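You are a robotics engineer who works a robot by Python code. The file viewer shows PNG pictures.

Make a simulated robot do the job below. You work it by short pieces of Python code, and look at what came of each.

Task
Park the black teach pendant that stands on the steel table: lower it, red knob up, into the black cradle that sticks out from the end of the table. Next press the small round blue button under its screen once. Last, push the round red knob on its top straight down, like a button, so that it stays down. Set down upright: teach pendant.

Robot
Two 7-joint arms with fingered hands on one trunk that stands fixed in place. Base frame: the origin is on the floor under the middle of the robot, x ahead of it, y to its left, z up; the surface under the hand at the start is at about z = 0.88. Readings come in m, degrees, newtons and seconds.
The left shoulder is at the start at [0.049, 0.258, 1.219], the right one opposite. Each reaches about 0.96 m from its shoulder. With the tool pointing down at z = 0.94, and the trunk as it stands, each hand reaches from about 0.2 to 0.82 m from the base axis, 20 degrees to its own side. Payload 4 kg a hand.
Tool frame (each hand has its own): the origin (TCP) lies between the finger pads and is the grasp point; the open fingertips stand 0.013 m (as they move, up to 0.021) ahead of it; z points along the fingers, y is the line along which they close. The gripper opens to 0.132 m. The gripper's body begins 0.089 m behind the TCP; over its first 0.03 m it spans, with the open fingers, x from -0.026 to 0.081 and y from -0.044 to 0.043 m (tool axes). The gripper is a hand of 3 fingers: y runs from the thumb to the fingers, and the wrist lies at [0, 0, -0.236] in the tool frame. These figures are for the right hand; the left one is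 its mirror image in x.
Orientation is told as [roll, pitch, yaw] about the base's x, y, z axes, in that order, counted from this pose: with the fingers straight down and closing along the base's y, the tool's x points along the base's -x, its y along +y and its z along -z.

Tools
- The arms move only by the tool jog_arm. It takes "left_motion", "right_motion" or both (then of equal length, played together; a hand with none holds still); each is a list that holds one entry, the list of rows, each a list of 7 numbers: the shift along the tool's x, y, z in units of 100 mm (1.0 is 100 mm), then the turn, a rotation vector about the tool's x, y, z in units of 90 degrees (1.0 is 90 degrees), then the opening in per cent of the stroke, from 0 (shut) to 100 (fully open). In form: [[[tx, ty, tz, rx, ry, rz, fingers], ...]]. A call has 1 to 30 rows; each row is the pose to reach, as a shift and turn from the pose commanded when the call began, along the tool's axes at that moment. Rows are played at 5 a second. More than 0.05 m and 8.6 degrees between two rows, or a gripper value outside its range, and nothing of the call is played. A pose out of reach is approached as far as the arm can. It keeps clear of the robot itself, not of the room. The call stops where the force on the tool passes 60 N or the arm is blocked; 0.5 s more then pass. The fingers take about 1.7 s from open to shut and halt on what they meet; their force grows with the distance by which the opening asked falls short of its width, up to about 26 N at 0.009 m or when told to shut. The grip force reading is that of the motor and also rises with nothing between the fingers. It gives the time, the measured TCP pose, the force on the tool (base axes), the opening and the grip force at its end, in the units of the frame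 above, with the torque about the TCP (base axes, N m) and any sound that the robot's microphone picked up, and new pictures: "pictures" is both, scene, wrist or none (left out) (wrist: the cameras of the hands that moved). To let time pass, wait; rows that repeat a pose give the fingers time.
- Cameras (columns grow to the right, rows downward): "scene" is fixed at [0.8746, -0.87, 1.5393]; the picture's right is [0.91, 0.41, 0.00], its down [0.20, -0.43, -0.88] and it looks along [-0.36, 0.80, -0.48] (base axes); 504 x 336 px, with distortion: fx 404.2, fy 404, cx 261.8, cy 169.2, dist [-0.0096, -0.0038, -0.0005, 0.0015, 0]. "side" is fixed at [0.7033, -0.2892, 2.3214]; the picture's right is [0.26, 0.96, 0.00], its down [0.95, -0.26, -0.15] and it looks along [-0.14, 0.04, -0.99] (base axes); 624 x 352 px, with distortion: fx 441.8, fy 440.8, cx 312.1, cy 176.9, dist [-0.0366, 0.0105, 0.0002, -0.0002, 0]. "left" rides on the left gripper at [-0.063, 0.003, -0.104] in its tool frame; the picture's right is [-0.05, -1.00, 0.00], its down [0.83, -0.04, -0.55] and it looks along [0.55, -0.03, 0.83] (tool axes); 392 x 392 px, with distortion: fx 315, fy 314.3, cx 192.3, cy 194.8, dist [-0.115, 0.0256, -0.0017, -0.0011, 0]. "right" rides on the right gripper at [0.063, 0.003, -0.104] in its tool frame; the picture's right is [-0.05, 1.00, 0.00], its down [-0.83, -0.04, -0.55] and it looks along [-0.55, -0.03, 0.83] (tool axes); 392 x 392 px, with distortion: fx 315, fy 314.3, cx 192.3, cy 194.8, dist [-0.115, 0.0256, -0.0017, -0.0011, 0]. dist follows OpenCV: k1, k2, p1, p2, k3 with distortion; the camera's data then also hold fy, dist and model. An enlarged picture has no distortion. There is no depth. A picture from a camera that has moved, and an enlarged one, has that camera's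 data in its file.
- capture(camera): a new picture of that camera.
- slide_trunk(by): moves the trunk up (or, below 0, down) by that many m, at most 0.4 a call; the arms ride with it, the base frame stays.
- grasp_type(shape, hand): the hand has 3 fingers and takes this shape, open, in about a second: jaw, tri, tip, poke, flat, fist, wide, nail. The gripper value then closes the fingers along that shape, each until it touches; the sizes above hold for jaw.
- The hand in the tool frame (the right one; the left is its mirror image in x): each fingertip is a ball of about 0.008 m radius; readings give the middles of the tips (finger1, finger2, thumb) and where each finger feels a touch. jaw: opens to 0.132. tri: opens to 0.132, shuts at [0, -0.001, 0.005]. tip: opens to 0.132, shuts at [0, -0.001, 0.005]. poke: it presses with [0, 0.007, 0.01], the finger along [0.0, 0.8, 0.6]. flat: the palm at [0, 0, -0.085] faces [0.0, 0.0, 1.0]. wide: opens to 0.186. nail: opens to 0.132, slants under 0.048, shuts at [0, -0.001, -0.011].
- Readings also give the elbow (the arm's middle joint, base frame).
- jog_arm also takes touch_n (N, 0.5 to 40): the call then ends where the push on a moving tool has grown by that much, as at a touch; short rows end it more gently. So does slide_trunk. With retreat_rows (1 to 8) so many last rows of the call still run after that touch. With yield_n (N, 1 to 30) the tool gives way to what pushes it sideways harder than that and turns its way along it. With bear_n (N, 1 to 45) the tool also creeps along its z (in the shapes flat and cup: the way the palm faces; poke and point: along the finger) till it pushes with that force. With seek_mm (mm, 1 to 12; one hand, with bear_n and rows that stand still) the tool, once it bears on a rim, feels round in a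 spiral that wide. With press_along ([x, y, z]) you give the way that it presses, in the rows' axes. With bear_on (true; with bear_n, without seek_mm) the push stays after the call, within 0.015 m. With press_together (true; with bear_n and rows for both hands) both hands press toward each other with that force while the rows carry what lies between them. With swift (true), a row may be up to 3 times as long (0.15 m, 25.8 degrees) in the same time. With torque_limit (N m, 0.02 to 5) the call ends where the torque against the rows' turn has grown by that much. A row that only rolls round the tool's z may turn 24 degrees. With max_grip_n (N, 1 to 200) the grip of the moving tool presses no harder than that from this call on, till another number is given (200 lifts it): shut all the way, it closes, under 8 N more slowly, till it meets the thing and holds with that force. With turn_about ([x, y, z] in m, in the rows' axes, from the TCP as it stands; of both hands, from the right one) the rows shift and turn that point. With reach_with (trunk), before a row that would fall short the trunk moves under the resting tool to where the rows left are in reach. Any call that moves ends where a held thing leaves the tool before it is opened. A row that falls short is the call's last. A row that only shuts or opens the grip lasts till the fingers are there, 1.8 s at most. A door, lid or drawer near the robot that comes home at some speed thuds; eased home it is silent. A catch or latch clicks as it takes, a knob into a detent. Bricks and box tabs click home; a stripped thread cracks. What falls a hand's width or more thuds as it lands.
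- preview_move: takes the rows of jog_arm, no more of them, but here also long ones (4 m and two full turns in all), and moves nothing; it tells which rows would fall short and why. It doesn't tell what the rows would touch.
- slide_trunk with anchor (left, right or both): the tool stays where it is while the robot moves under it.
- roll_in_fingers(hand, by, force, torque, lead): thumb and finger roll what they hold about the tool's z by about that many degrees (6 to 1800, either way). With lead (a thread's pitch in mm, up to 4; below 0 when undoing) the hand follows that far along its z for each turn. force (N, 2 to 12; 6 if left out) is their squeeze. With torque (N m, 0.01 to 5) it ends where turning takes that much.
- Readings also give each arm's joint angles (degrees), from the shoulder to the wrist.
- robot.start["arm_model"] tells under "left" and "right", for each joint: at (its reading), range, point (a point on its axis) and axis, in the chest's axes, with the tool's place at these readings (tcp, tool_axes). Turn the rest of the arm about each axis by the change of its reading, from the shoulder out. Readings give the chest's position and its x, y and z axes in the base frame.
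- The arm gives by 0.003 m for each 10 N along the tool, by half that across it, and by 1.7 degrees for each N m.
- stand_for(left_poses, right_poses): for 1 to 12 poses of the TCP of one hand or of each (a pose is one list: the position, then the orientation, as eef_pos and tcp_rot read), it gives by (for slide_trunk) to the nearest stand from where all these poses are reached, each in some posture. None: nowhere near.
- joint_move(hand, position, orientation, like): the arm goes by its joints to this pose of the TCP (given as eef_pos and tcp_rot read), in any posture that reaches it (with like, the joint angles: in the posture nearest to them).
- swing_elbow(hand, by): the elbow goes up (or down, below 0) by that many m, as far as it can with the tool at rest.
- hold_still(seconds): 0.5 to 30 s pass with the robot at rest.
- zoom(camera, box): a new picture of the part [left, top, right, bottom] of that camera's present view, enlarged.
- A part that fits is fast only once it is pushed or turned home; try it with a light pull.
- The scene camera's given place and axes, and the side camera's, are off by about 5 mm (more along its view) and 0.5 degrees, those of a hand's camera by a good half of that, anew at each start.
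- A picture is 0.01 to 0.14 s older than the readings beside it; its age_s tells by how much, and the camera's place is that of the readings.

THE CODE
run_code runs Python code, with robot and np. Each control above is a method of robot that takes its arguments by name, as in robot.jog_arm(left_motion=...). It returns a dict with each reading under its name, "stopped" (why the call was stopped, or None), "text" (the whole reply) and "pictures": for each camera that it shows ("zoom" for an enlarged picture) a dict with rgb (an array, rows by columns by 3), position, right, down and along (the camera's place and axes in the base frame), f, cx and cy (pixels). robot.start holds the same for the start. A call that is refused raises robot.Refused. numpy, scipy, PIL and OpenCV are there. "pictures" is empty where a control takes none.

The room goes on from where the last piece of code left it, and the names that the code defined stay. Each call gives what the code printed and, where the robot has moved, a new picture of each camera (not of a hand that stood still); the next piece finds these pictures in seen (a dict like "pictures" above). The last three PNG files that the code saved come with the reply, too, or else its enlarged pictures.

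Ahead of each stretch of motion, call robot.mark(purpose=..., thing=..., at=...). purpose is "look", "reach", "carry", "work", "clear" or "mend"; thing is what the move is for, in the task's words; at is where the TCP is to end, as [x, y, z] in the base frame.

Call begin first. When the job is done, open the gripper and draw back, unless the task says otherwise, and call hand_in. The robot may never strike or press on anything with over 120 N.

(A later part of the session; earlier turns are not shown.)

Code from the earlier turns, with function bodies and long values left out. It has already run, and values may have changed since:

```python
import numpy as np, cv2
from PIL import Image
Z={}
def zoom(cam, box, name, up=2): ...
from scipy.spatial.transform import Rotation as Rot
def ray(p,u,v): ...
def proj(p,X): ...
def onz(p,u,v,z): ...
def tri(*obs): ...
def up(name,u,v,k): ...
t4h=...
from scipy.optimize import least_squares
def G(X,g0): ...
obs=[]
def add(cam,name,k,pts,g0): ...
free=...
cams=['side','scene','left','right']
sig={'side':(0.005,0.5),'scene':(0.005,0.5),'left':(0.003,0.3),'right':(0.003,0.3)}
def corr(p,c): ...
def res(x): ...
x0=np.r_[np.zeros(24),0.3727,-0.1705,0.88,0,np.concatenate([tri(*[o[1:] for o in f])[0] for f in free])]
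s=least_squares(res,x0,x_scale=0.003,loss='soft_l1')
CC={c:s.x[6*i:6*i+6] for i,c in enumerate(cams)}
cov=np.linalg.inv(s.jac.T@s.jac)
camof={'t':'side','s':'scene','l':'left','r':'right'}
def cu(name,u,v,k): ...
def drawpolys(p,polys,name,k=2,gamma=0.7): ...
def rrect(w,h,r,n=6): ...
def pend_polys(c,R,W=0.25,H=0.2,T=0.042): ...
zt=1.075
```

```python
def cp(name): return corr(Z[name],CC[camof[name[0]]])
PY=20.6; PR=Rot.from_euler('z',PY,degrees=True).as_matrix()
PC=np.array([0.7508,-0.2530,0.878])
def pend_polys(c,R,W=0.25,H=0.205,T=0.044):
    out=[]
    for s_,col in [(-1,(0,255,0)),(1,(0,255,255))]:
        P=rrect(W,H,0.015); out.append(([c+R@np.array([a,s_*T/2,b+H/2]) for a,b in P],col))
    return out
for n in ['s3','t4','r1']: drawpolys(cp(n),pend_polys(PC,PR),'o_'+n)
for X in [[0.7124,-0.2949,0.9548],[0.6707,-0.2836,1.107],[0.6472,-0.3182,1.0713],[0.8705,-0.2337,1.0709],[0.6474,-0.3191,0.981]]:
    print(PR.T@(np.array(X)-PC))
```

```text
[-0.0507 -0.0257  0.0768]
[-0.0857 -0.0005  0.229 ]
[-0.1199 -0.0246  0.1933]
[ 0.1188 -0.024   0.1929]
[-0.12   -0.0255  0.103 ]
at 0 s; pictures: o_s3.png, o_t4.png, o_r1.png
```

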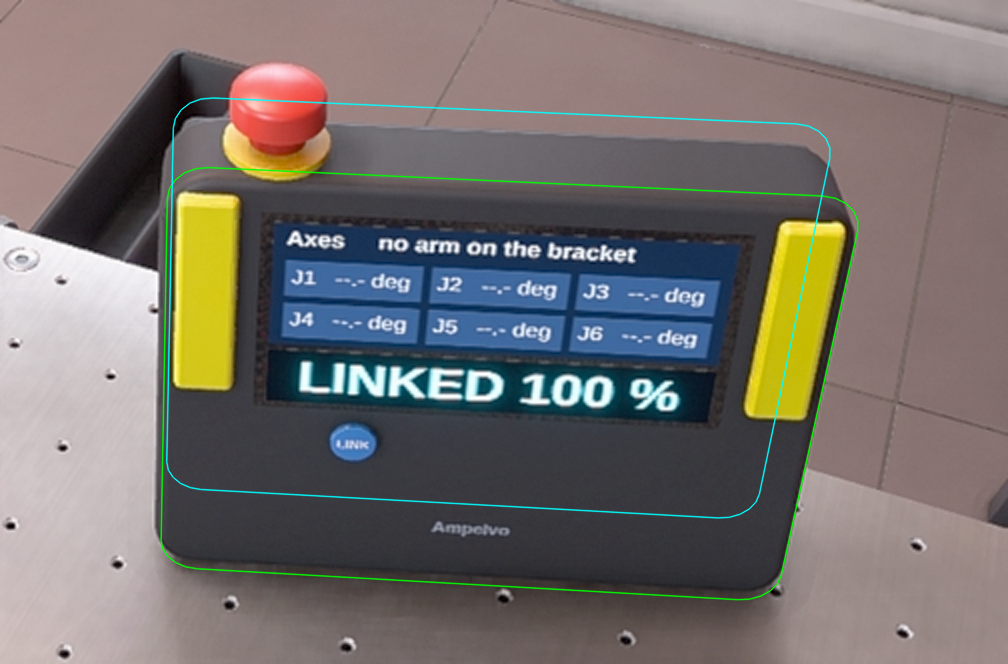

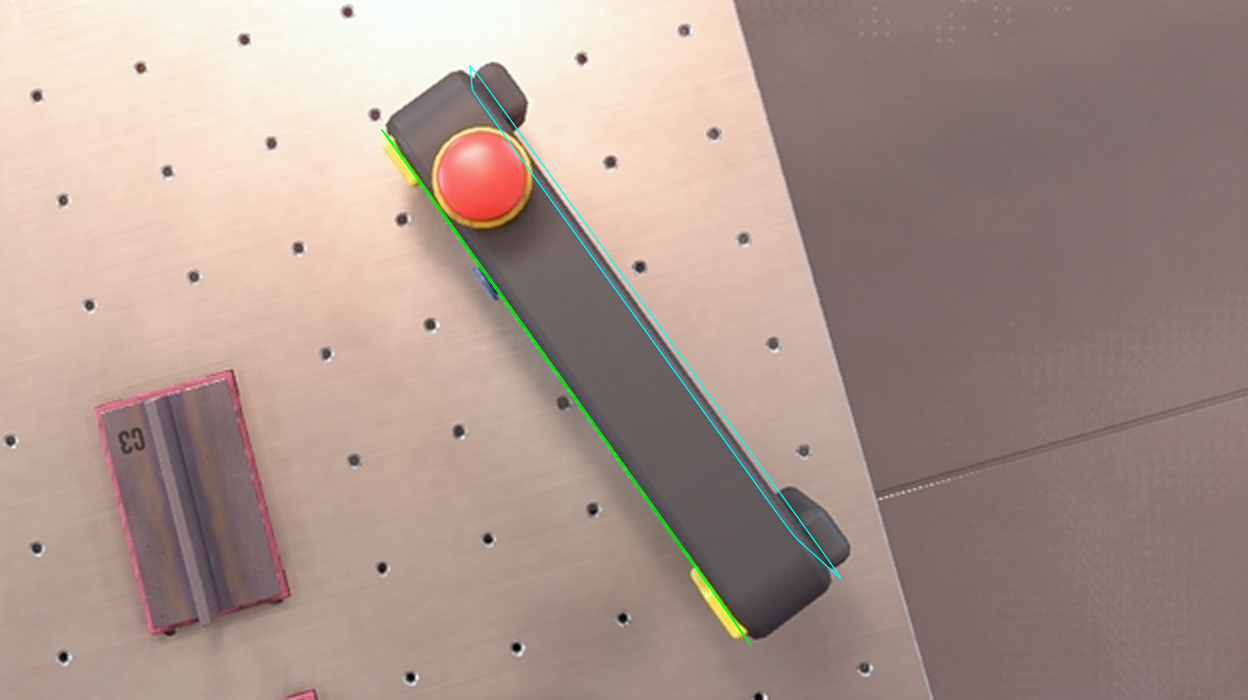

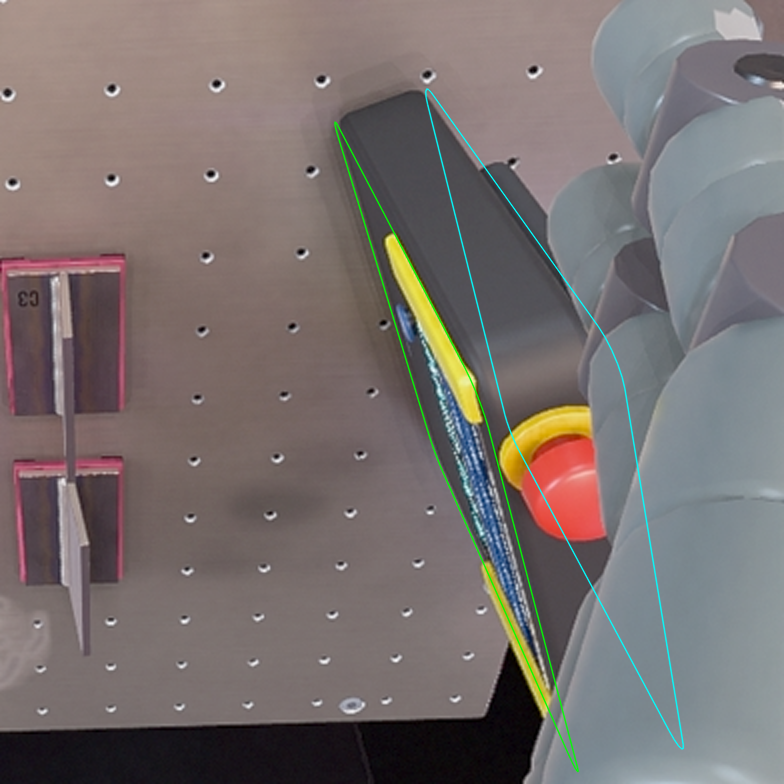

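```python
PY=20.7; PR=Rot.from_euler('z',PY,degrees=True).as_matrix()
PC=np.array([0.7505,-0.2536,0.878])
CR=np.array([0.4632,0.0523,0.707])
R0=np.diag([-1.,1,-1])
def Rof(rpy): return Rot.from_euler('xyz',rpy,degrees=True).as_matrix()@R0
def rpyof(R): return Rot.from_matrix(R@R0).as_euler('xyz',degrees=True)
AM=robot.start['arm_model']
st=robot.start
def FK(hand,q,state=None,full=False):
    state=state or st
    m=AM[hand]; T=np.eye(4); pts=[]
    for a,p,ax,qq in zip(m['at'],m['point'],m['axis'],q):
        ax=np.array(ax)/np.linalg.norm(ax); p=np.array(p)
        pts.append((T@np.r_[p,1])[:3])
        R=Rot.from_rotvec(ax*np.radians(qq-a)).as_matrix(); D=np.eye(4); D[:3,:3]=R; D[:3,3]=p-R@p
        T=T@D
    Cc=np.array(state['chest axes']).T; c0=np.array(state['chest position'])
    pos=c0+Cc@(T@np.r_[m['tcp'],1])[:3]; R=Cc@T[:3,:3]@np.array(m['tool_axes']).T
    if full: return pos,R,[c0+Cc@p for p in pts]
    return pos,R
def IK(hand,pos,R,q0,w=0.02):
    rg=np.array(AM[hand]['range']); q0=np.clip(np.array(q0,float),rg[:,0]+1e-3,rg[:,1]-1e-3)
    def f(q):
        p,r=FK(hand,q); return np.r_[(p-pos)*1000,np.degrees(Rot.from_matrix(r@R.T).as_rotvec())*3,(q-q0)*w]
    s=least_squares(f,q0,bounds=(rg[:,0],rg[:,1])); 
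    return s.x,np.linalg.norm(s.fun[:3]),np.linalg.norm(s.fun[3:6])/3
for h in ['left','right']:
    p,R=FK(h,st[h+'_joint angles']); print(p,rpyof(R))
gp=PC+[0,0,0.2-0.028]
for yaw in [PY,PY-180]:
    for dz in [0,0.05,0.08]:
        print(yaw,dz,robot.stand_for(right_poses=[list(gp+[0,0,dz])+[0,0,yaw]])['text'])
for yaw in [90,-90]:
    print(yaw,robot.stand_for(right_poses=[list(CR+[0,0,0.172])+[0,0,yaw],list(CR+[0,0,0.3])+[0,0,yaw]])['text'])
qr=st['right_joint angles']
for yaw,j7 in [(PY,93),(PY+180,-100)]:
    q0=list(qr);q0[6]=j7
    q,e1,e2=IK('right',gp,Rof([0,0,yaw]),q0); print(q.round(),e1,e2,FK('right',q,full=True)[2][3])
    q,e1,e2=IK('right',CR+[0,0,0.172],Rof([0,0,90]),q); print(q.round(),e1,e2,FK('right',q,full=True)[2][3])
```

```text
[0.4077 0.0537 1.3405] [ 0.0505 -0.1261 -0.0739]
[ 0.4532 -0.4606  1.2506] [ 0.0401 -0.2143 -0.0359]
20.7 0 by: -0.1
20.7 0.05 by: None
20.7 0.08 by: None
-159.3 0 by: -0.1
-159.3 0.05 by: None
-159.3 0.08 by: None
90 by: 0.0
-90 by: 0.0
[-66. 147.  64.  53. -68.  75.  86.] 24.308101783612166 10.868168744694636 [ 0.3397 -0.4191  1.2955]
[-66. 147.  56. 109. -79.  41.  67.] 71.08659924686016 21.91151743260187 [ 0.3397 -0.4209  1.2916]
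[-66. 147.  64.  53. -68.  75. -94.] 24.310681808108686 10.869372069404802 [ 0.3397 -0.4191  1.2955]
[-66. 147.  56. 109. -79.  41.  67.] 71.08477415282714 21.91218011032443 [ 0.3397 -0.4209  1.2916]
at 0 s; pictures: scene, side
```

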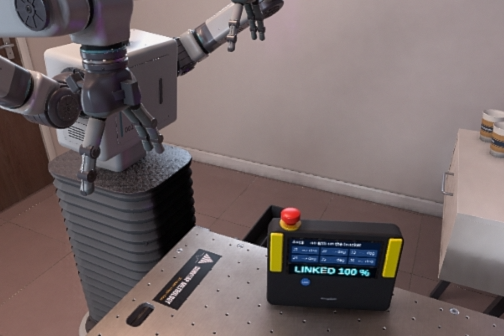

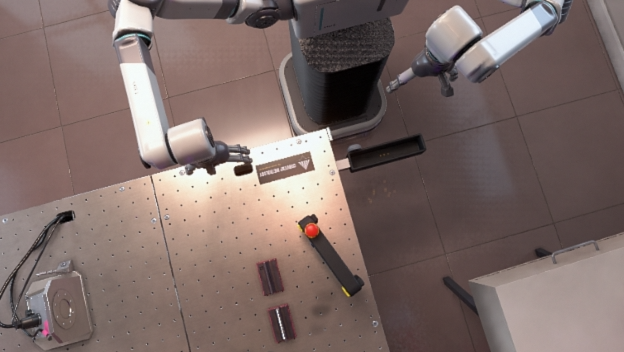

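```python
def pose(state,hand): return np.array(state[hand+'_eef_pos'],float),Rof(state[hand+'_tcp_rot'])
def mkrows(p0,R0_,path):
    rows=[];prev=np.zeros(3)
    for p,R,o in path:
        rv=Rot.from_matrix(R0_.T@R).as_rotvec()
        n=np.linalg.norm(rv)
        if n>1e-6:
            alt=rv-rv/n*2*np.pi
            if np.linalg.norm(alt-prev)<np.linalg.norm(rv-prev): rv=alt
        prev=rv
        rows.append([float(a) for a in np.r_[R0_.T@(p-p0)*10,rv/(np.pi/2),o]])
    return [rows]
def Rg(yaw,tilt):  # tilt>0: fingers point toward the tool's +x (camera side)
    return Rof([0,0,yaw])@Rot.from_euler('y',tilt,degrees=True).as_matrix()
print(Rg(PY+180,20))
p0,Rs=pose(st,'right')
for tilt in [15,20,25,30]:
    print('TILT',tilt)
    pre=gp+[0,0,0.095]
    path=[(p0+(pre-p0)*s_,Rg((PY+180)*s_,tilt*s_),100) for s_ in np.linspace(0,1,6)[1:]]+[(gp,Rg(PY+180,tilt),100)]
    print(robot.preview_move(right_motion=mkrows(p0,Rs,path))['text'])
    for q0 in [[-40,135,40,70,-60,90,-90],[120,40,-100,70,-60,90,-90],[120,40,100,70,-60,90,-90]]:
        q,e1,e2=IK('right',pre,Rg(PY+180,tilt),q0); print(q.round(),round(e1,1),round(e2,1),FK('right',q,full=True)[2][3])
```

```text
[[ 0.879   0.3535  0.3199]
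 [ 0.3322 -0.9354  0.1209]
 [ 0.342   0.     -0.9397]]
TILT 15
right hand would fall short: row 5, 6 (row 5: joint 1, 2 at its end (1 is at the shoulder); short by 0.022 m and 11.0 degrees; another posture of the arm reaches the last pose; with reach_with the robot looks for a place from which the rows are in reach)
right fingertips at the last pose, as now bent (base frame): [[0.789, -0.316, 1.05], [0.767, -0.325, 1.044], [0.725, -0.181, 1.047]]
[-66. 147.  80.  50. -77.  82. -94.] 4.9 2.3 [ 0.3386 -0.4168  1.3039]
[ 117.   29. -108.   45.  -71.   82.  -97.] 0.0 0.0 [ 0.3445 -0.3979  1.3162]
[ 138.  -12.  147.   64.   44.   67. -138.] 0.0 0.0 [ 0.32   -0.2023  1.4185]
TILT 20
every row is in reach
right fingertips at the last pose, as now bent (base frame): [[0.789, -0.316, 1.051], [0.768, -0.324, 1.043], [0.725, -0.181, 1.048]]
[-59. 147.  65.  53. -66.  74. -95.] 0.0 0.0 [ 0.3283 -0.4189  1.3303]
[ 117.   34. -106.   52.  -72.   77.  -94.] 0.0 0.0 [ 0.3321 -0.4224  1.3144]
[ 140.  -15.  147.   72.   51.   61. -144.] 0.0 0.0 [ 0.3082 -0.1896  1.43  ]
TILT 25
every row is in reach
right fingertips at the last pose, as now bent (base frame): [[0.789, -0.316, 1.052], [0.768, -0.324, 1.042], [0.725, -0.181, 1.048]]
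[-52. 146.  51.  60. -56.  62. -95.] 0.0 0.0 [ 0.3096 -0.4292  1.3571]
[ 117.   38. -105.   59.  -74.   71.  -91.] 0.0 0.0 [ 0.32   -0.4436  1.3106]
[ 142.  -17.  147.   79.   59.   56. -151.] 0.0 0.0 [ 0.2982 -0.1772  1.4375]
TILT 30
every row is in reach
right fingertips at the last pose, as now bent (base frame): [[0.789, -0.316, 1.053], [0.769, -0.324, 1.041], [0.726, -0.181, 1.048]]
[-51. 142.  51.  66. -59.  56. -93.] 0.0 0.0 [ 0.2975 -0.4471  1.356 ]
[ 117.   42. -104.   64.  -77.   66.  -89.] 0.0 0.0 [ 0.3082 -0.4621  1.3054]
[ 144.  -19.  147.   86.   68.   52. -159.] 0.0 0.0 [ 0.2904 -0.1647  1.4412]
at 0 s; pictures: scene, side
```

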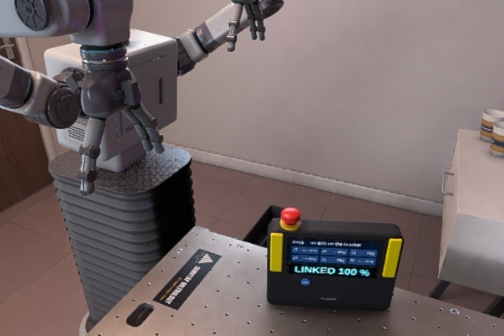

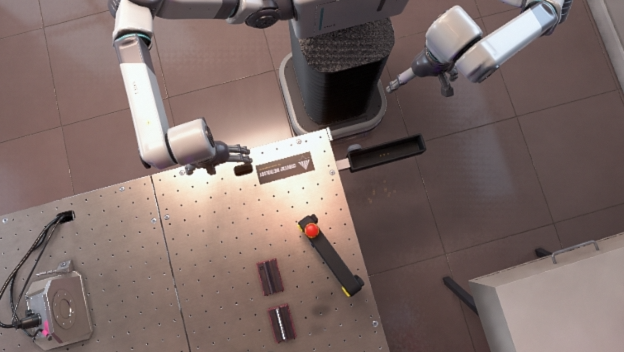

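```python
TILT=20
RG=Rg(PY+180,TILT)
RC=Rg(90,TILT)
for pre in [gp-RG[:,2]*0.12, gp-RG[:,2]*0.16]:
  for q0 in [[117,34,-106,52,-72,77,-94],[100,45,-90,60,-72,77,-94],[80,45,-50,60,-100,77,-94]]:
    q,e1,e2=IK('right',pre,RG,q0); print('pre',pre,q.round(),round(e1,1),round(e2,1),FK('right',q,full=True)[2][3])
    for s_ in np.linspace(0,1,9)[1:-1]:
        p,R,pts=FK('right',np.array(qr)*(1-s_)+q*s_,full=True)
        d=(pre-p0)/np.linalg.norm(pre-p0)
        print('   ',p.round(3),R[:,2].round(2),pts[3].round(2),round(np.linalg.norm(np.cross(p-p0,d)),3))
q=[117,34,-106,52,-72,77,-94]
for p,R in [(gp,RG),(gp+[0,0,0.05],RG),(np.array([0.58,-0.08,1.1]),Rg(140,TILT)),(CR+[0,0,0.35],RC),(CR+[0,0,0.172],RC)]:
    q,e1,e2=IK('right',p,R,q); print(q.round(),round(e1,1),round(e2,1),FK('right',q,full=True)[2][3])
```

```text
pre [ 0.7121 -0.2681  1.1628] [ 121.   41. -106.   63.  -74.   78.  -90.] 0.0 0.0 [ 0.3046 -0.458   1.3237]
    [ 0.44  -0.539  1.227] [ 0.12  0.15 -0.98] [ 0.05 -0.56  1.38] 0.061
    [ 0.445 -0.576  1.175] [ 0.21  0.29 -0.93] [ 0.04 -0.59  1.31] 0.122
    [ 0.476 -0.568  1.119] [ 0.25  0.41 -0.88] [ 0.06 -0.6   1.25] 0.166
    [ 0.528 -0.521  1.078] [ 0.24  0.49 -0.84] [ 0.11 -0.59  1.21] 0.181
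    [ 0.586 -0.449  1.063] [ 0.21  0.52 -0.83] [ 0.17 -0.58  1.19] 0.164
    [ 0.637 -0.372  1.074] [ 0.19  0.46 -0.87] [ 0.23 -0.55  1.21] 0.122
    [ 0.679 -0.307  1.107] [ 0.22  0.33 -0.92] [ 0.28 -0.51  1.26] 0.067
pre [ 0.7121 -0.2681  1.1628] [113.  42. -93.  63. -83.  83. -89.] 0.0 0.0 [ 0.3124 -0.4605  1.296 ]
    [ 0.441 -0.538  1.23 ] [ 0.12  0.13 -0.98] [ 0.05 -0.56  1.38] 0.06
    [ 0.444 -0.579  1.183] [ 0.2   0.25 -0.95] [ 0.04 -0.59  1.31] 0.118
    [ 0.472 -0.577  1.128] [ 0.24  0.36 -0.9 ] [ 0.06 -0.6   1.25] 0.164
    [ 0.521 -0.539  1.087] [ 0.24  0.43 -0.87] [ 0.1  -0.59  1.21] 0.183
    [ 0.579 -0.473  1.069] [ 0.22  0.46 -0.86] [ 0.16 -0.58  1.19] 0.17
    [ 0.634 -0.397  1.078] [ 0.2   0.42 -0.88] [ 0.23 -0.55  1.2 ] 0.13
    [ 0.678 -0.324  1.11 ] [ 0.23  0.3  -0.92] [ 0.28 -0.51  1.24] 0.071
pre [ 0.7121 -0.2681  1.1628] [  94.   38.  -57.   63. -107.   97.  -90.] 0.0 0.0 [ 0.3332 -0.4464  1.2251]
    [ 0.443 -0.535  1.235] [ 0.11  0.08 -0.99] [ 0.05 -0.56  1.38] 0.056
    [ 0.445 -0.58   1.195] [ 0.18  0.16 -0.97] [ 0.05 -0.59  1.31] 0.111
    [ 0.468 -0.59   1.146] [ 0.22  0.24 -0.94] [ 0.07 -0.6   1.25] 0.158
    [ 0.512 -0.566  1.104] [ 0.23  0.3  -0.92] [ 0.11 -0.59  1.2 ] 0.184
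    [ 0.568 -0.513  1.081] [ 0.23  0.33 -0.91] [ 0.16 -0.58  1.17] 0.181
    [ 0.626 -0.439  1.084] [ 0.22  0.32 -0.92] [ 0.23 -0.54  1.16] 0.146
    [ 0.676 -0.355  1.113] [ 0.25  0.24 -0.94] [ 0.29 -0.5   1.18] 0.084
pre [ 0.6993 -0.2729  1.2004] [ 124.   42. -106.   63.  -73.   82.  -90.] 0.0 0.0 [ 0.2963 -0.461   1.3372]
    [ 0.438 -0.538  1.23 ] [ 0.12  0.15 -0.98] [ 0.04 -0.56  1.38] 0.055
    [ 0.442 -0.575  1.183] [ 0.21  0.29 -0.93] [ 0.03 -0.59  1.31] 0.109
    [ 0.473 -0.567  1.131] [ 0.25  0.41 -0.88] [ 0.06 -0.6   1.25] 0.153
    [ 0.524 -0.521  1.095] [ 0.24  0.5  -0.83] [ 0.1  -0.59  1.21] 0.171
    [ 0.581 -0.45   1.086] [ 0.21  0.52 -0.83] [ 0.17 -0.58  1.2 ] 0.158
    [ 0.631 -0.375  1.103] [ 0.19  0.47 -0.86] [ 0.23 -0.55  1.22] 0.12
    [ 0.67  -0.311  1.141] [ 0.22  0.33 -0.92] [ 0.28 -0.51  1.27] 0.067
pre [ 0.6993 -0.2729  1.2004] [116.  42. -92.  63. -82.  87. -89.] 0.0 0.0 [ 0.3058 -0.4631  1.31  ]
    [ 0.439 -0.537  1.233] [ 0.12  0.13 -0.98] [ 0.05 -0.56  1.38] 0.053
    [ 0.441 -0.577  1.19 ] [ 0.2   0.25 -0.95] [ 0.04 -0.59  1.31] 0.106
    [ 0.469 -0.576  1.14 ] [ 0.24  0.36 -0.9 ] [ 0.06 -0.6   1.25] 0.15
    [ 0.517 -0.538  1.104] [ 0.24  0.44 -0.86] [ 0.1  -0.59  1.21] 0.171
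    [ 0.574 -0.474  1.092] [ 0.22  0.47 -0.86] [ 0.16 -0.58  1.19] 0.163
    [ 0.627 -0.399  1.106] [ 0.2   0.43 -0.88] [ 0.22 -0.55  1.21] 0.126
    [ 0.669 -0.328  1.143] [ 0.23  0.31 -0.92] [ 0.28 -0.51  1.25] 0.07
pre [ 0.6993 -0.2729  1.2004] [  98.   38.  -56.   63. -106.  100.  -90.] 0.0 0.0 [ 0.3312 -0.4482  1.2413]
    [ 0.441 -0.534  1.238] [ 0.11  0.08 -0.99] [ 0.05 -0.56  1.38] 0.05
    [ 0.442 -0.578  1.202] [ 0.18  0.17 -0.97] [ 0.05 -0.59  1.31] 0.1
    [ 0.464 -0.588  1.157] [ 0.22  0.25 -0.94] [ 0.06 -0.6   1.25] 0.144
    [ 0.507 -0.564  1.12 ] [ 0.23  0.31 -0.92] [ 0.11 -0.59  1.2 ] 0.17
    [ 0.563 -0.512  1.102] [ 0.23  0.34 -0.91] [ 0.16 -0.58  1.17] 0.171
    [ 0.619 -0.44   1.111] [ 0.23  0.33 -0.92] [ 0.23 -0.54  1.17] 0.14
    [ 0.667 -0.357  1.145] [ 0.25  0.25 -0.94] [ 0.29 -0.5   1.2 ] 0.081
[ 110.   36. -108.   57.  -75.   68.  -92.] 0.0 0.0 [ 0.3339 -0.4357  1.2784]
[ 114.   36. -107.   55.  -74.   72.  -93.] 0.0 0.0 [ 0.3324 -0.4306  1.2975]
[ 129.   20. -116.   84.  -78.   84.    7.] 0.0 0.0 [ 0.3342 -0.3479  1.3829]
[ 127.   -3. -118.   75.  -60.   92.   66.] 0.0 0.0 [ 0.348  -0.2098  1.376 ]
[ 111.   -9. -127.   72.  -68.   78.   70.] 0.0 0.0 [ 0.3746 -0.1805  1.285 ]
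at 0 s; pictures: none, as the robot has not moved
```

```python
gp=PC+[0,0,0.2-0.027]
pre=gp-RG[:,2]*0.18
q,e1,e2=IK('right',pre,RG,[116,42,-95,63,-80,87,-89]); print(pre,q.round(),e1,rpyof(RG))
robot.mark(purpose='reach',thing='teach pendant',at=[float(a) for a in gp])
r=robot.joint_move(hand='right',position=[float(a) for a in pre],orientation=[float(a) for a in rpyof(RG)],like=[float(a) for a in q])
print(r['text']); S=r
```

```text
[ 0.6929 -0.2754  1.2201] [119.  42. -94.  63. -80.  88. -90.] 0.00016629762624529562 [   0.    20.  -159.3]
clock: 5.6
left_eef_pos: [0.4122, 0.0517, 1.339]
left_tcp_rot: [0.1, 0.1, 0.0]
left_ft_force: [-0.6, 0.0, -0.1]
left_ft_torque: [0.0, 0.03, 0.0]
left_opening: 0.1318
left_gripper_force: 0.1
left_shape: jaw
left_fingertips: [[-0.012, 0.074, 0.0047], [0.0129, 0.0737, 0.0054], [0.0002, -0.0753, 0.0035]]
left_joint angles: [130.0, 24.9, -81.3, 82.8, -60.1, 114.7, -23.1]
left_elbow: [0.3138, 0.3718, 1.409]
right_eef_pos: [0.6931, -0.2747, 1.2199]
right_tcp_rot: [-0.1, 19.8, -159.4]
right_ft_force: [0.2, -0.5, 0.1]
right_ft_torque: [0.02, -0.05, 0.0]
right_opening: 0.1319
right_gripper_force: 0.0
right_shape: jaw
right_fingertips: [[0.0119, 0.074, 0.0049], [-0.0113, 0.0743, 0.0049], [0.0002, -0.0752, 0.0036]]
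right_joint angles: [116.8, 42.8, -90.0, 63.5, -83.0, 89.2, -88.7]
right_elbow: [0.3015, -0.4663, 1.3194]
trunk travel left (down, up): [-0.25, 0.212]
chest position: [0.0108, -0.0022, 1.2284]
chest axes: [[0.9936, 0.0001, -0.1133], [0.0, 1.0, 0.0009], [0.1133, -0.0009, 0.9936]]
at 6 s; pictures: scene, right, side
```

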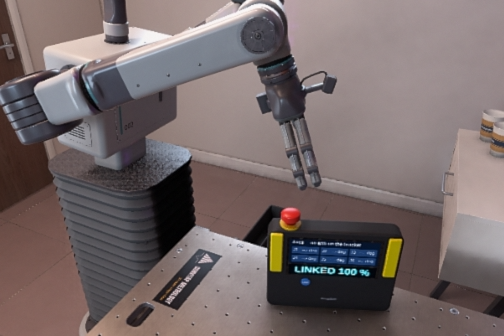

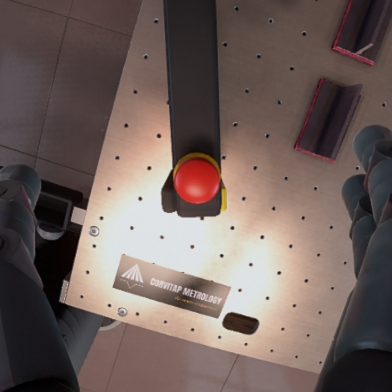

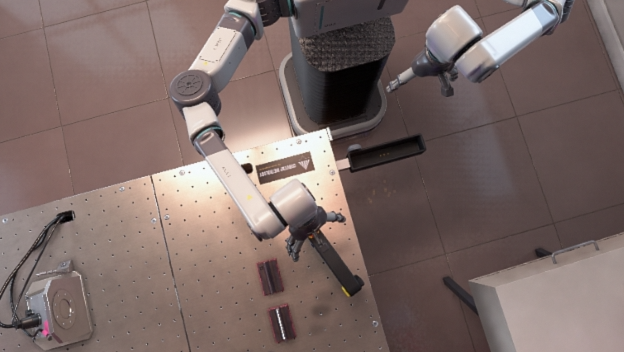

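```python
zoom('scene',[230,50,370,240],'s4',2)
zoom('right',[0,0,392,392],'r2',3)
pr,Rr=pose(S,'right')
def tp(v): return pr+Rr@np.array(v)
polys=[([tp([-.028,0,0]),tp([-.028,0,-.089]),tp([-.028,0,-.138]),tp([-.06,0,-.138]),tp([-.06,0,-.18])],(0,255,0)),([tp([0,0,0]),tp([0,0,-.089]),tp([0.081,0,-.089]),tp([0.081,0,-.119])],(255,255,0)),([tp([0.012,0.074,0.005]),tp([-0.012,0.074,0.005]),tp([0,-0.075,0.004])],(255,0,255))]
drawpolys(cp('s4'),polys,'o_s4',3)
def pend_polys(c,R,W=0.25,H=0.2,T=0.041):
    out=[]
    for s_,col in [(-1,(0,255,0)),(1,(0,255,255))]:
        P=rrect(W,H,0.015); out.append(([c+R@np.array([a,s_*T/2,b+H/2]) for a,b in P],col))
    out.append(([c+R@np.array([-0.085+0.017*np.cos(a),0.017*np.sin(a),0.224]) for a in np.linspace(0,2*np.pi,30)],(255,255,255)))
    out.append(([c+R@np.array([-0.05+0.009*np.cos(a),-0.025,0.077+0.009*np.sin(a)]) for a in np.linspace(0,2*np.pi,30)],(255,255,255)))
    return out
grid=[([np.array([0.375+0.05*i+a,-0.1726-0.05*j+b,0.8778]) for a,b in [(-.004,0),(0,.004),(.004,0),(0,-.004),(-.004,0)]],(255,0,0)) for i in range(10) for j in range(7)]
drawpolys(cp('r2'),pend_polys(PC,PR)+grid,'o_r2',3)
```

```text
s4 (332, 504, 3) 704.6 185.4 208.0
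r2 (392, 392, 3) 286.6 191.2 193.5
at 6 s; pictures: r2.png, o_s4.png, o_r2.png
```

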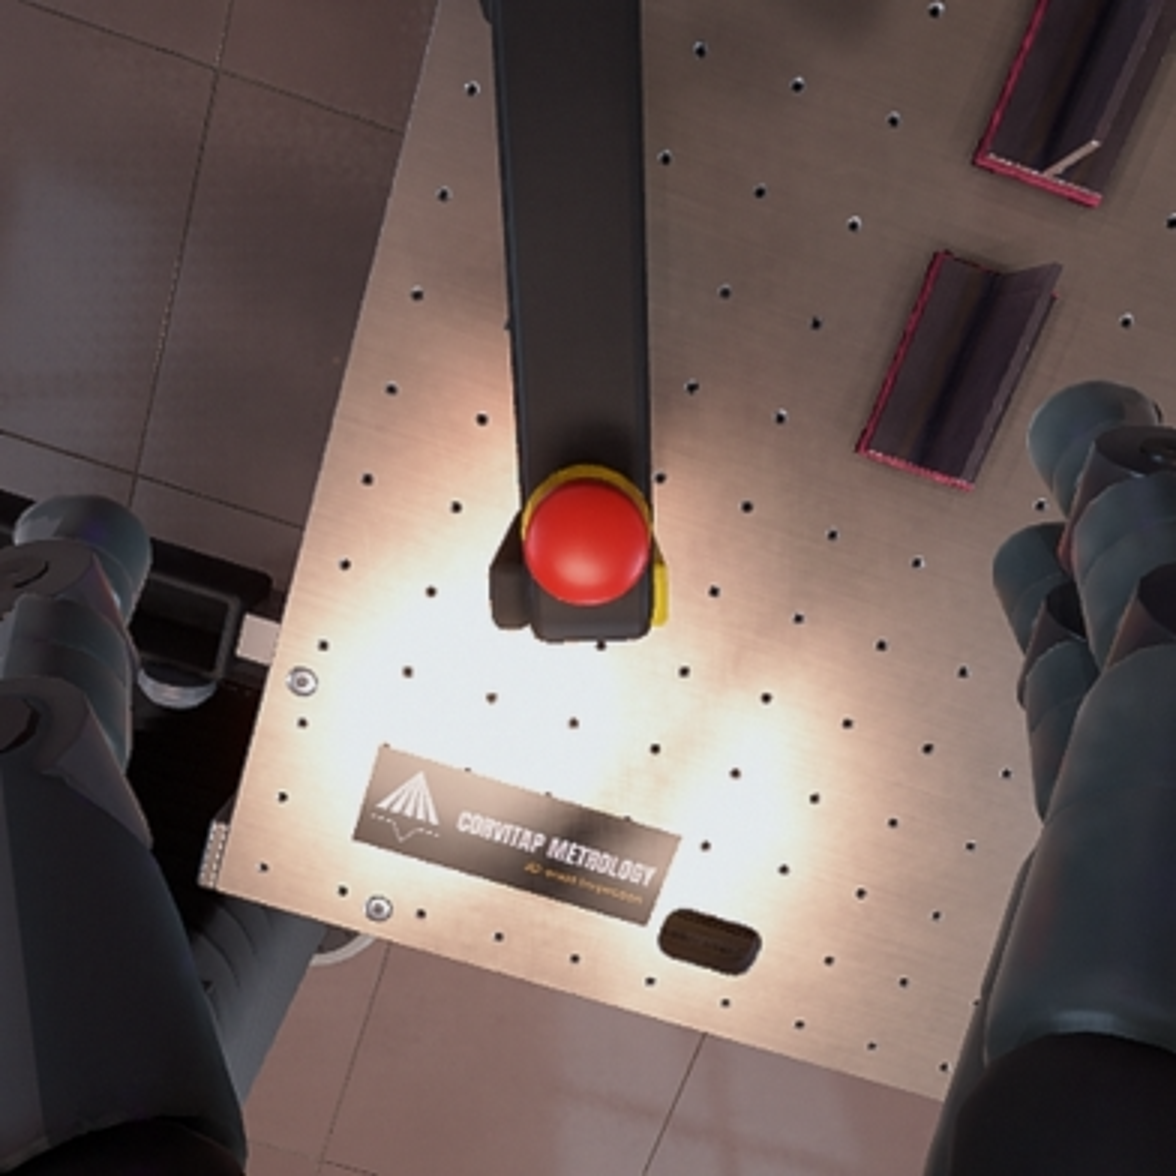

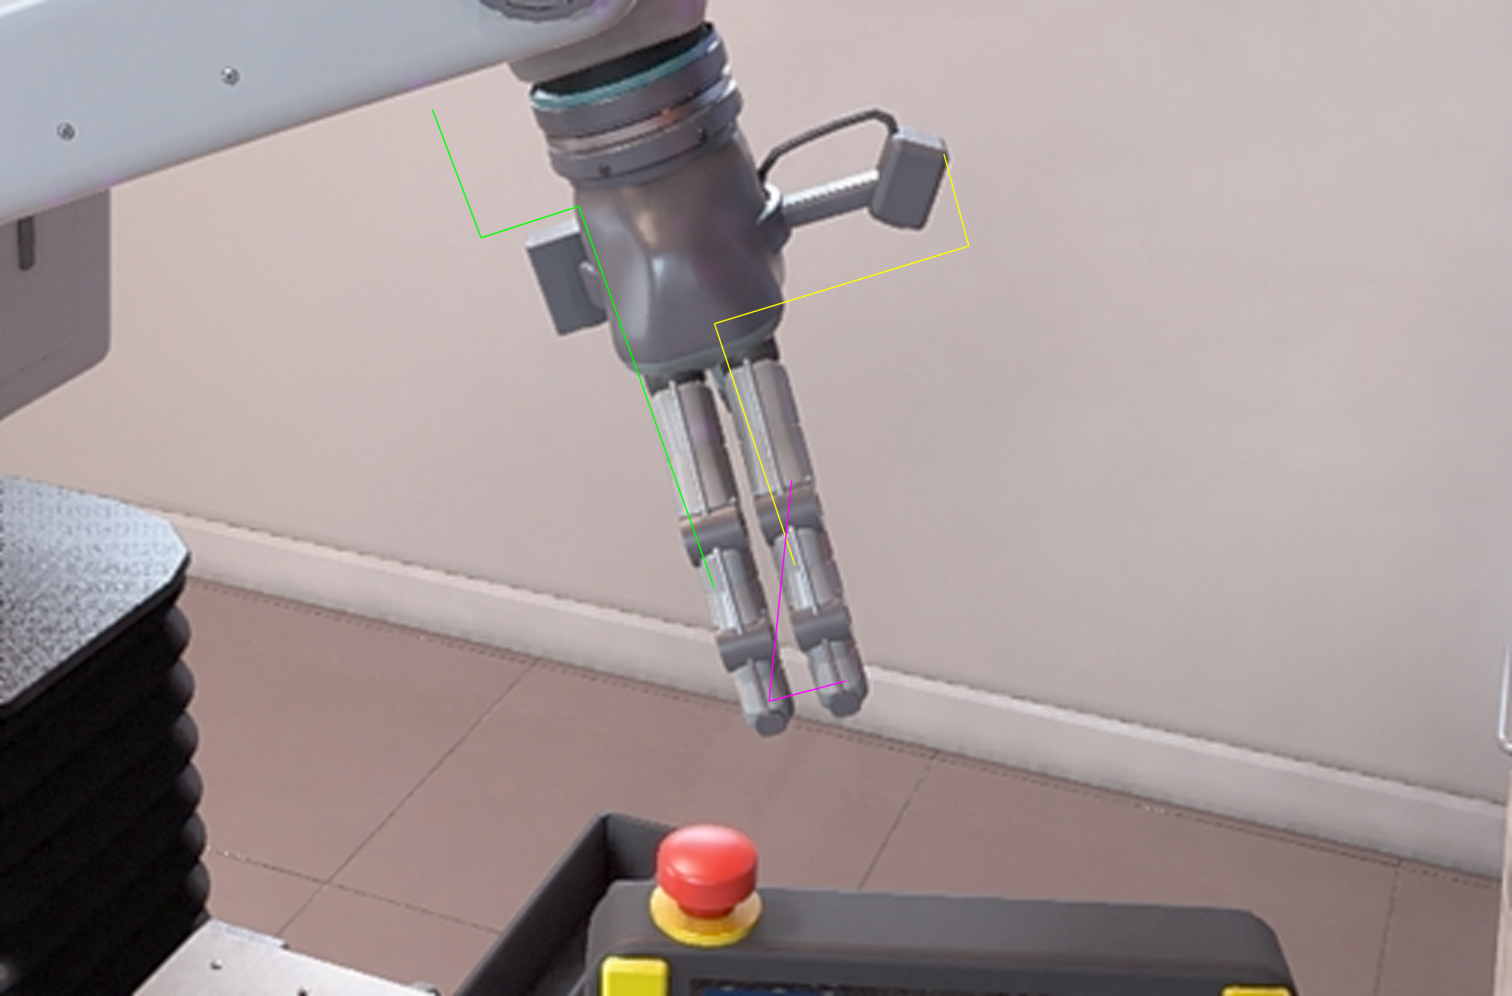

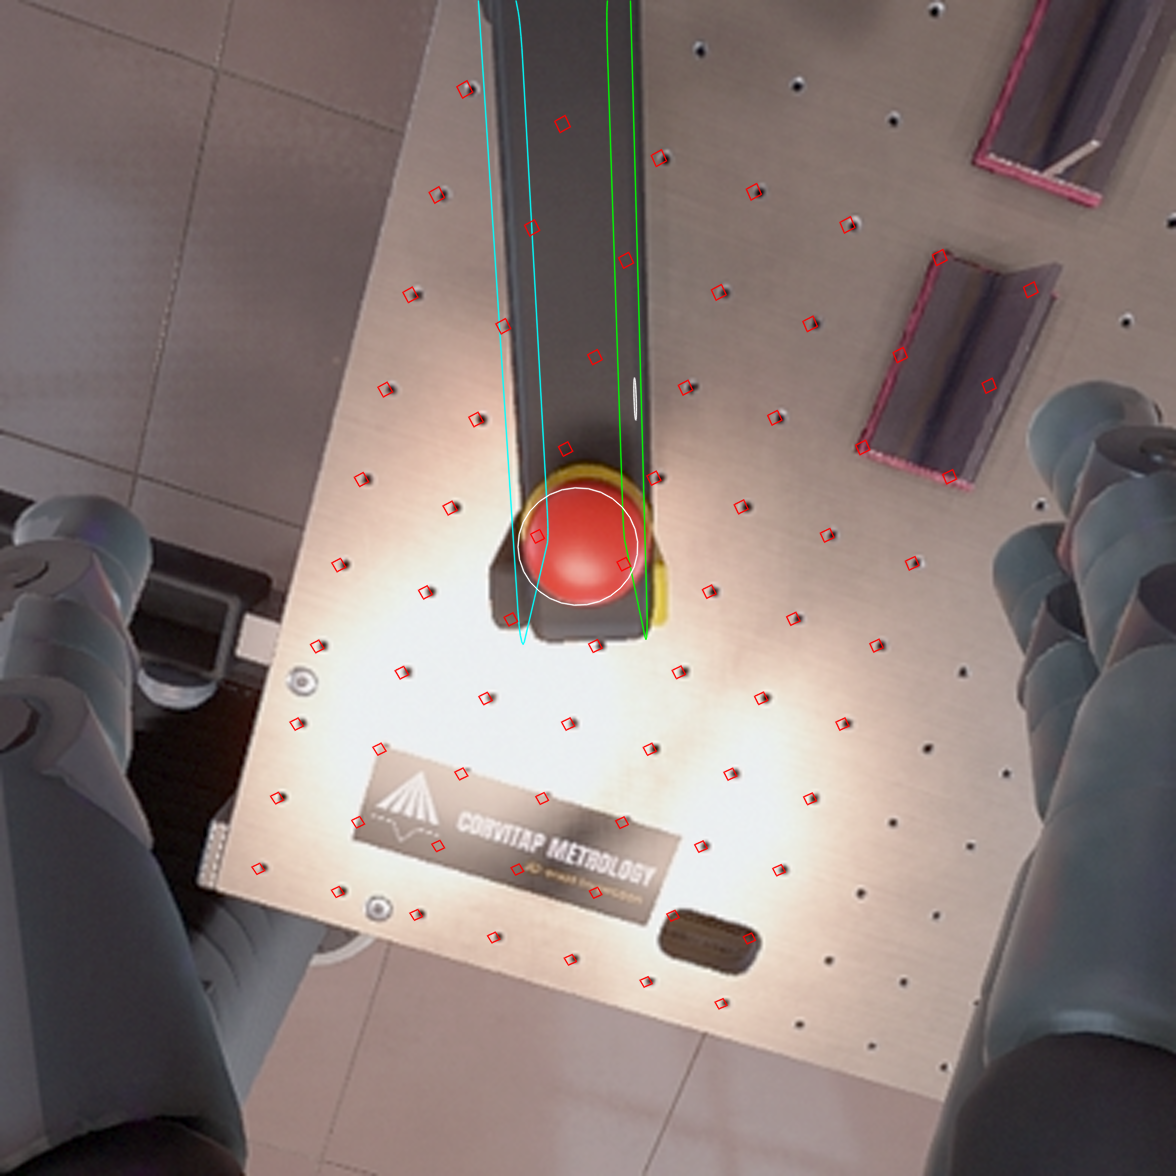

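```python
add('right','r2',3,[(471,88),(444,193),(417,294),(391,389),(367,479),(345,564),(323,645),(302,722),(282,797),(263,867),(665,157),(759,191),(853,224),(725,291),(816,323),(692,386),(780,417),(747,506),(917,562),(713,591),(881,645),(491,697),(654,748),(814,798),(498,936),(650,981),(799,1024),(904,981),(936,10),(700,49),(1126,320),(1006,773)],(0.375,-0.174))
free[3].append(('right',)+up('r2',301,681,3))
free[4].append(('right',)+up('r2',586,548,3))
x0=s.x.copy()
s=least_squares(res,x0,x_scale=0.003,loss='soft_l1')
CC={c:s.x[6*i:6*i+6] for i,c in enumerate(cams)}
for c in cams: print(c,CC[c][:3],np.degrees(CC[c][3:]))
cov=np.linalg.inv(s.jac.T@s.jac)
print(s.x[24:28],np.sqrt(np.diag(cov))[24:28]); print(s.x[28:].reshape(-1,3)); print(np.sqrt(np.diag(cov))[28:].reshape(-1,3))
print(np.sqrt(np.mean(res(s.x)**2)),np.abs(res(s.x)).max())
print('blue',tri(cu('t4',483,283,2),cu('s3',352,443,2),cu('r1',401,322,2)))
a=tri(cu('t4',385,143,2),cu('s3',178,197,2),cu('r1',463,388,2))[0]; b=tri(cu('t4',738,637,2),cu('s3',841,227,2))[0]
print(a,b,np.degrees(np.arctan2(*(b-a)[1::-1])))
for h in [(492,40),(640,40),(520,480),(650,470)]: print(PR.T@(onz(*cu('r2',*h,3),s.x[26]+0.197)-PC))
for h in [(447,215),(690,560),(535,160),(778,495),(425,95),(797,613)]: print(PR.T@(onz(*cu('t4',*h,2),s.x[26]+0.195)-PC))
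```

```text
side [-0.0004  0.0008  0.0051] [-0.1401 -0.0962  0.0761]
scene [ 0.0007  0.0044 -0.0067] [-0.2735 -0.0204 -0.4189]
left [ 0.0008 -0.0007 -0.0018] [0.1283 0.0558 0.2326]
right [-0.     -0.0014 -0.0023] [-0.0149  0.1622 -0.1654]
[ 0.3757 -0.1738  0.8779 -0.0022] [0.0006 0.0007 0.0022 0.0024]
[[ 0.4641  0.0366  0.7104]
 [ 0.4639  0.0509  0.7095]
 [ 0.4639  0.0649  0.709 ]
 [ 0.5006 -0.1679  0.8779]
 [ 0.6713 -0.2847  1.107 ]]
[[0.0013 0.0011 0.0057]
 [0.0013 0.0011 0.006 ]
 [0.0013 0.0012 0.0063]
 [0.0007 0.0005 0.0022]
 [0.0016 0.0022 0.0033]]
0.4312621112278039 2.012647485569889
blue (array([ 0.713 , -0.2962,  0.955 ]), [0.0003, 0.0004, 0.0007])
[ 0.6478 -0.3194  1.0715] [ 0.8711 -0.235   1.0709] 20.70241038818163
[0.0527 0.0189 0.1969]
[ 0.0506 -0.0219  0.1969]
[-0.0691  0.0187  0.1969]
[-0.0679 -0.0216  0.1969]
[-0.0809 -0.0213  0.1949]
[ 0.0848 -0.023   0.1949]
[-0.0778  0.0201  0.1949]
[0.0851 0.0201 0.1949]
[-0.125  -0.0003  0.1949]
[ 0.1259 -0.0011  0.1949]
at 6 s; pictures: none, as the robot has not moved
```

```python
PC=np.array([0.7512,-0.2547,0.878]); CR=np.array([0.4639,0.0508,0.707])
gp=PC+[0,0,0.2-0.027]
CMD={'right':(pre.copy(),RG.copy()),'left':pose(st,'left')}
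def brief(r,hands=('right',)):
    print('stopped:',r['stopped'],'clock',r['clock'])
    for h in hands:
        print(h,r[h+'_eef_pos'],r[h+'_tcp_rot'],'F',r[h+'_ft_force'],'T',r[h+'_ft_torque'],'open',r[h+'_opening'],r[h+'_gripper_force'],r[h+'_joint angles'])
def ease(n): 
    t=np.arange(1,n+1)/n; return 0.5-0.5*np.cos(np.pi*t)
path=[(pre+(gp-pre)*e,RG,100-40*e) for e in ease(9)]
robot.mark(purpose='reach',thing='teach pendant',at=[float(a) for a in gp])
S=robot.jog_arm(right_motion=mkrows(*CMD['right'],path)); CMD['right']=(gp.copy(),RG.copy())
print(S['text'])
zoom('scene',[255,130,415,325],'s5',2)
```

```text
clock: 7.9
left_eef_pos: [0.4123, 0.0519, 1.339]
left_tcp_rot: [0.1, 0.1, 0.0]
left_ft_force: [0.0, 0.9, 0.3]
left_ft_torque: [0.01, -0.01, 0.04]
left_opening: 0.1318
left_gripper_force: 0.1
left_shape: jaw
left_fingertips: [[-0.012, 0.074, 0.0047], [0.0129, 0.0737, 0.0054], [0.0002, -0.0753, 0.0035]]
left_joint angles: [130.0, 25.0, -81.2, 82.9, -60.1, 114.7, -23.0]
left_elbow: [0.3138, 0.3718, 1.409]
right_eef_pos: [0.7494, -0.2552, 1.0496]
right_tcp_rot: [-0.1, 19.8, -159.4]
right_ft_force: [-0.9, 0.3, 0.4]
right_ft_torque: [0.02, -0.02, -0.02]
right_opening: 0.0797
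right_gripper_force: 0.2
right_shape: jaw
right_fingertips: [[0.0115, 0.047, 0.0045], [-0.0115, 0.0465, 0.0057], [0.0007, -0.0484, 0.0043]]
right_joint angles: [101.7, 37.7, -92.0, 57.8, -86.9, 73.4, -90.6]
right_elbow: [0.3324, -0.4395, 1.2524]
right joints allow a turn about the tool's z of: [260.0, -80.0]
trunk travel left (down, up): [-0.256, 0.205]
chest position: [0.0113, -0.002, 1.2284]
chest axes: [[0.9935, 0.0001, -0.1137], [0.0, 1.0, 0.0007], [0.1137, -0.0007, 0.9935]]
s5 (332, 504, 3) 685.9 127.7 66.4
at 8 s; pictures: scene, right, side, s5.png
```

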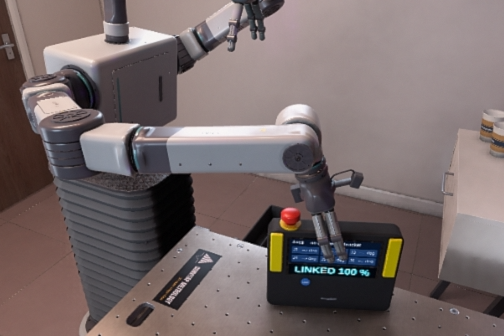

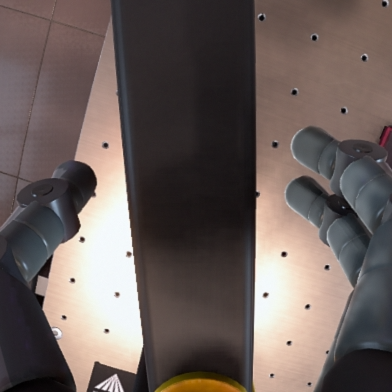

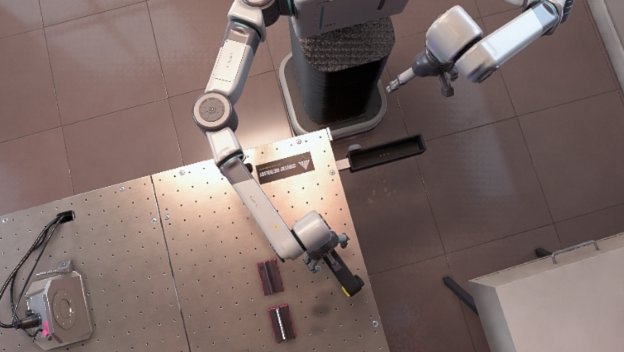

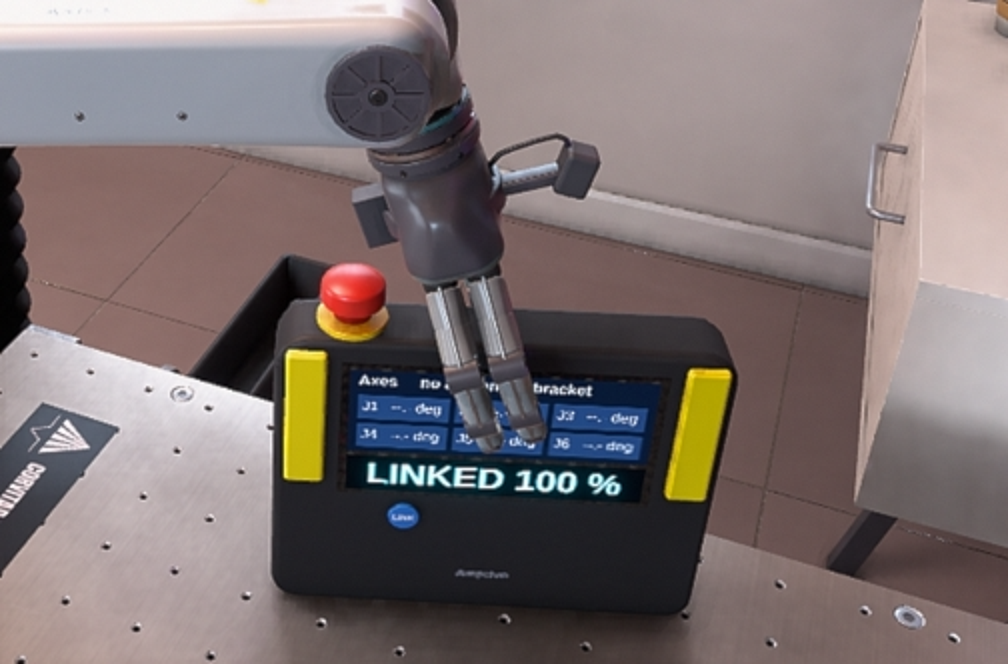

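```python
S=robot.jog_arm(right_motion=[[[0,0,0,0,0,0,0]]])
print(S['text'])
zoom('scene',[255,160,415,325],'s5',2)
```

```text
clock: 10.2
left_eef_pos: [0.4126, 0.0517, 1.3389]
left_tcp_rot: [0.1, 0.1, 0.0]
left_ft_force: [-0.8, -0.4, 0.2]
left_mean force: [-0.04, 0.04, -0.09]
left_ft_torque: [0.01, 0.04, -0.01]
left_opening: 0.1318
left_gripper_force: 0.1
left_shape: jaw
left_fingertips: [[-0.012, 0.074, 0.0047], [0.0129, 0.0737, 0.0054], [0.0002, -0.0753, 0.0035]]
left_joint angles: [130.0, 24.9, -81.2, 82.9, -60.1, 114.7, -23.0]
left_elbow: [0.3138, 0.3718, 1.409]
right_eef_pos: [0.7496, -0.2554, 1.0493]
right_tcp_rot: [0.0, 19.8, -159.4]
right_ft_force: [0.6, -0.4, 0.3]
right_mean force: [0.1, -0.02, 0.03]
right_ft_torque: [-0.03, -0.01, -0.07]
right_opening: 0.0374
right_gripper_force: 26.5
right_shape: jaw
right_fingertips: [[0.0118, 0.0262, 0.0046], [-0.0116, 0.0258, 0.0047], [-0.0002, -0.0269, 0.0042]]
right_touch: [[0.0117, 0.0208, 0.0053], [-0.0123, 0.0207, 0.0053], [-0.0006, -0.0214, 0.0043]]
right_joint angles: [101.7, 37.7, -92.0, 57.9, -87.0, 73.4, -90.5]
right_elbow: [0.3324, -0.4395, 1.2524]
right joints allow a turn about the tool's z of: [260.0, -80.0]
trunk travel left (down, up): [-0.256, 0.205]
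chest position: [0.0129, -0.0014, 1.2287]
chest axes: [[0.9935, 0.0001, -0.1139], [0.0, 1.0, 0.0009], [0.1139, -0.0009, 0.9935]]
s5 (332, 504, 3) 810.1 105.1 18.4
at 10 s; pictures: scene, right, side, s5.png
```

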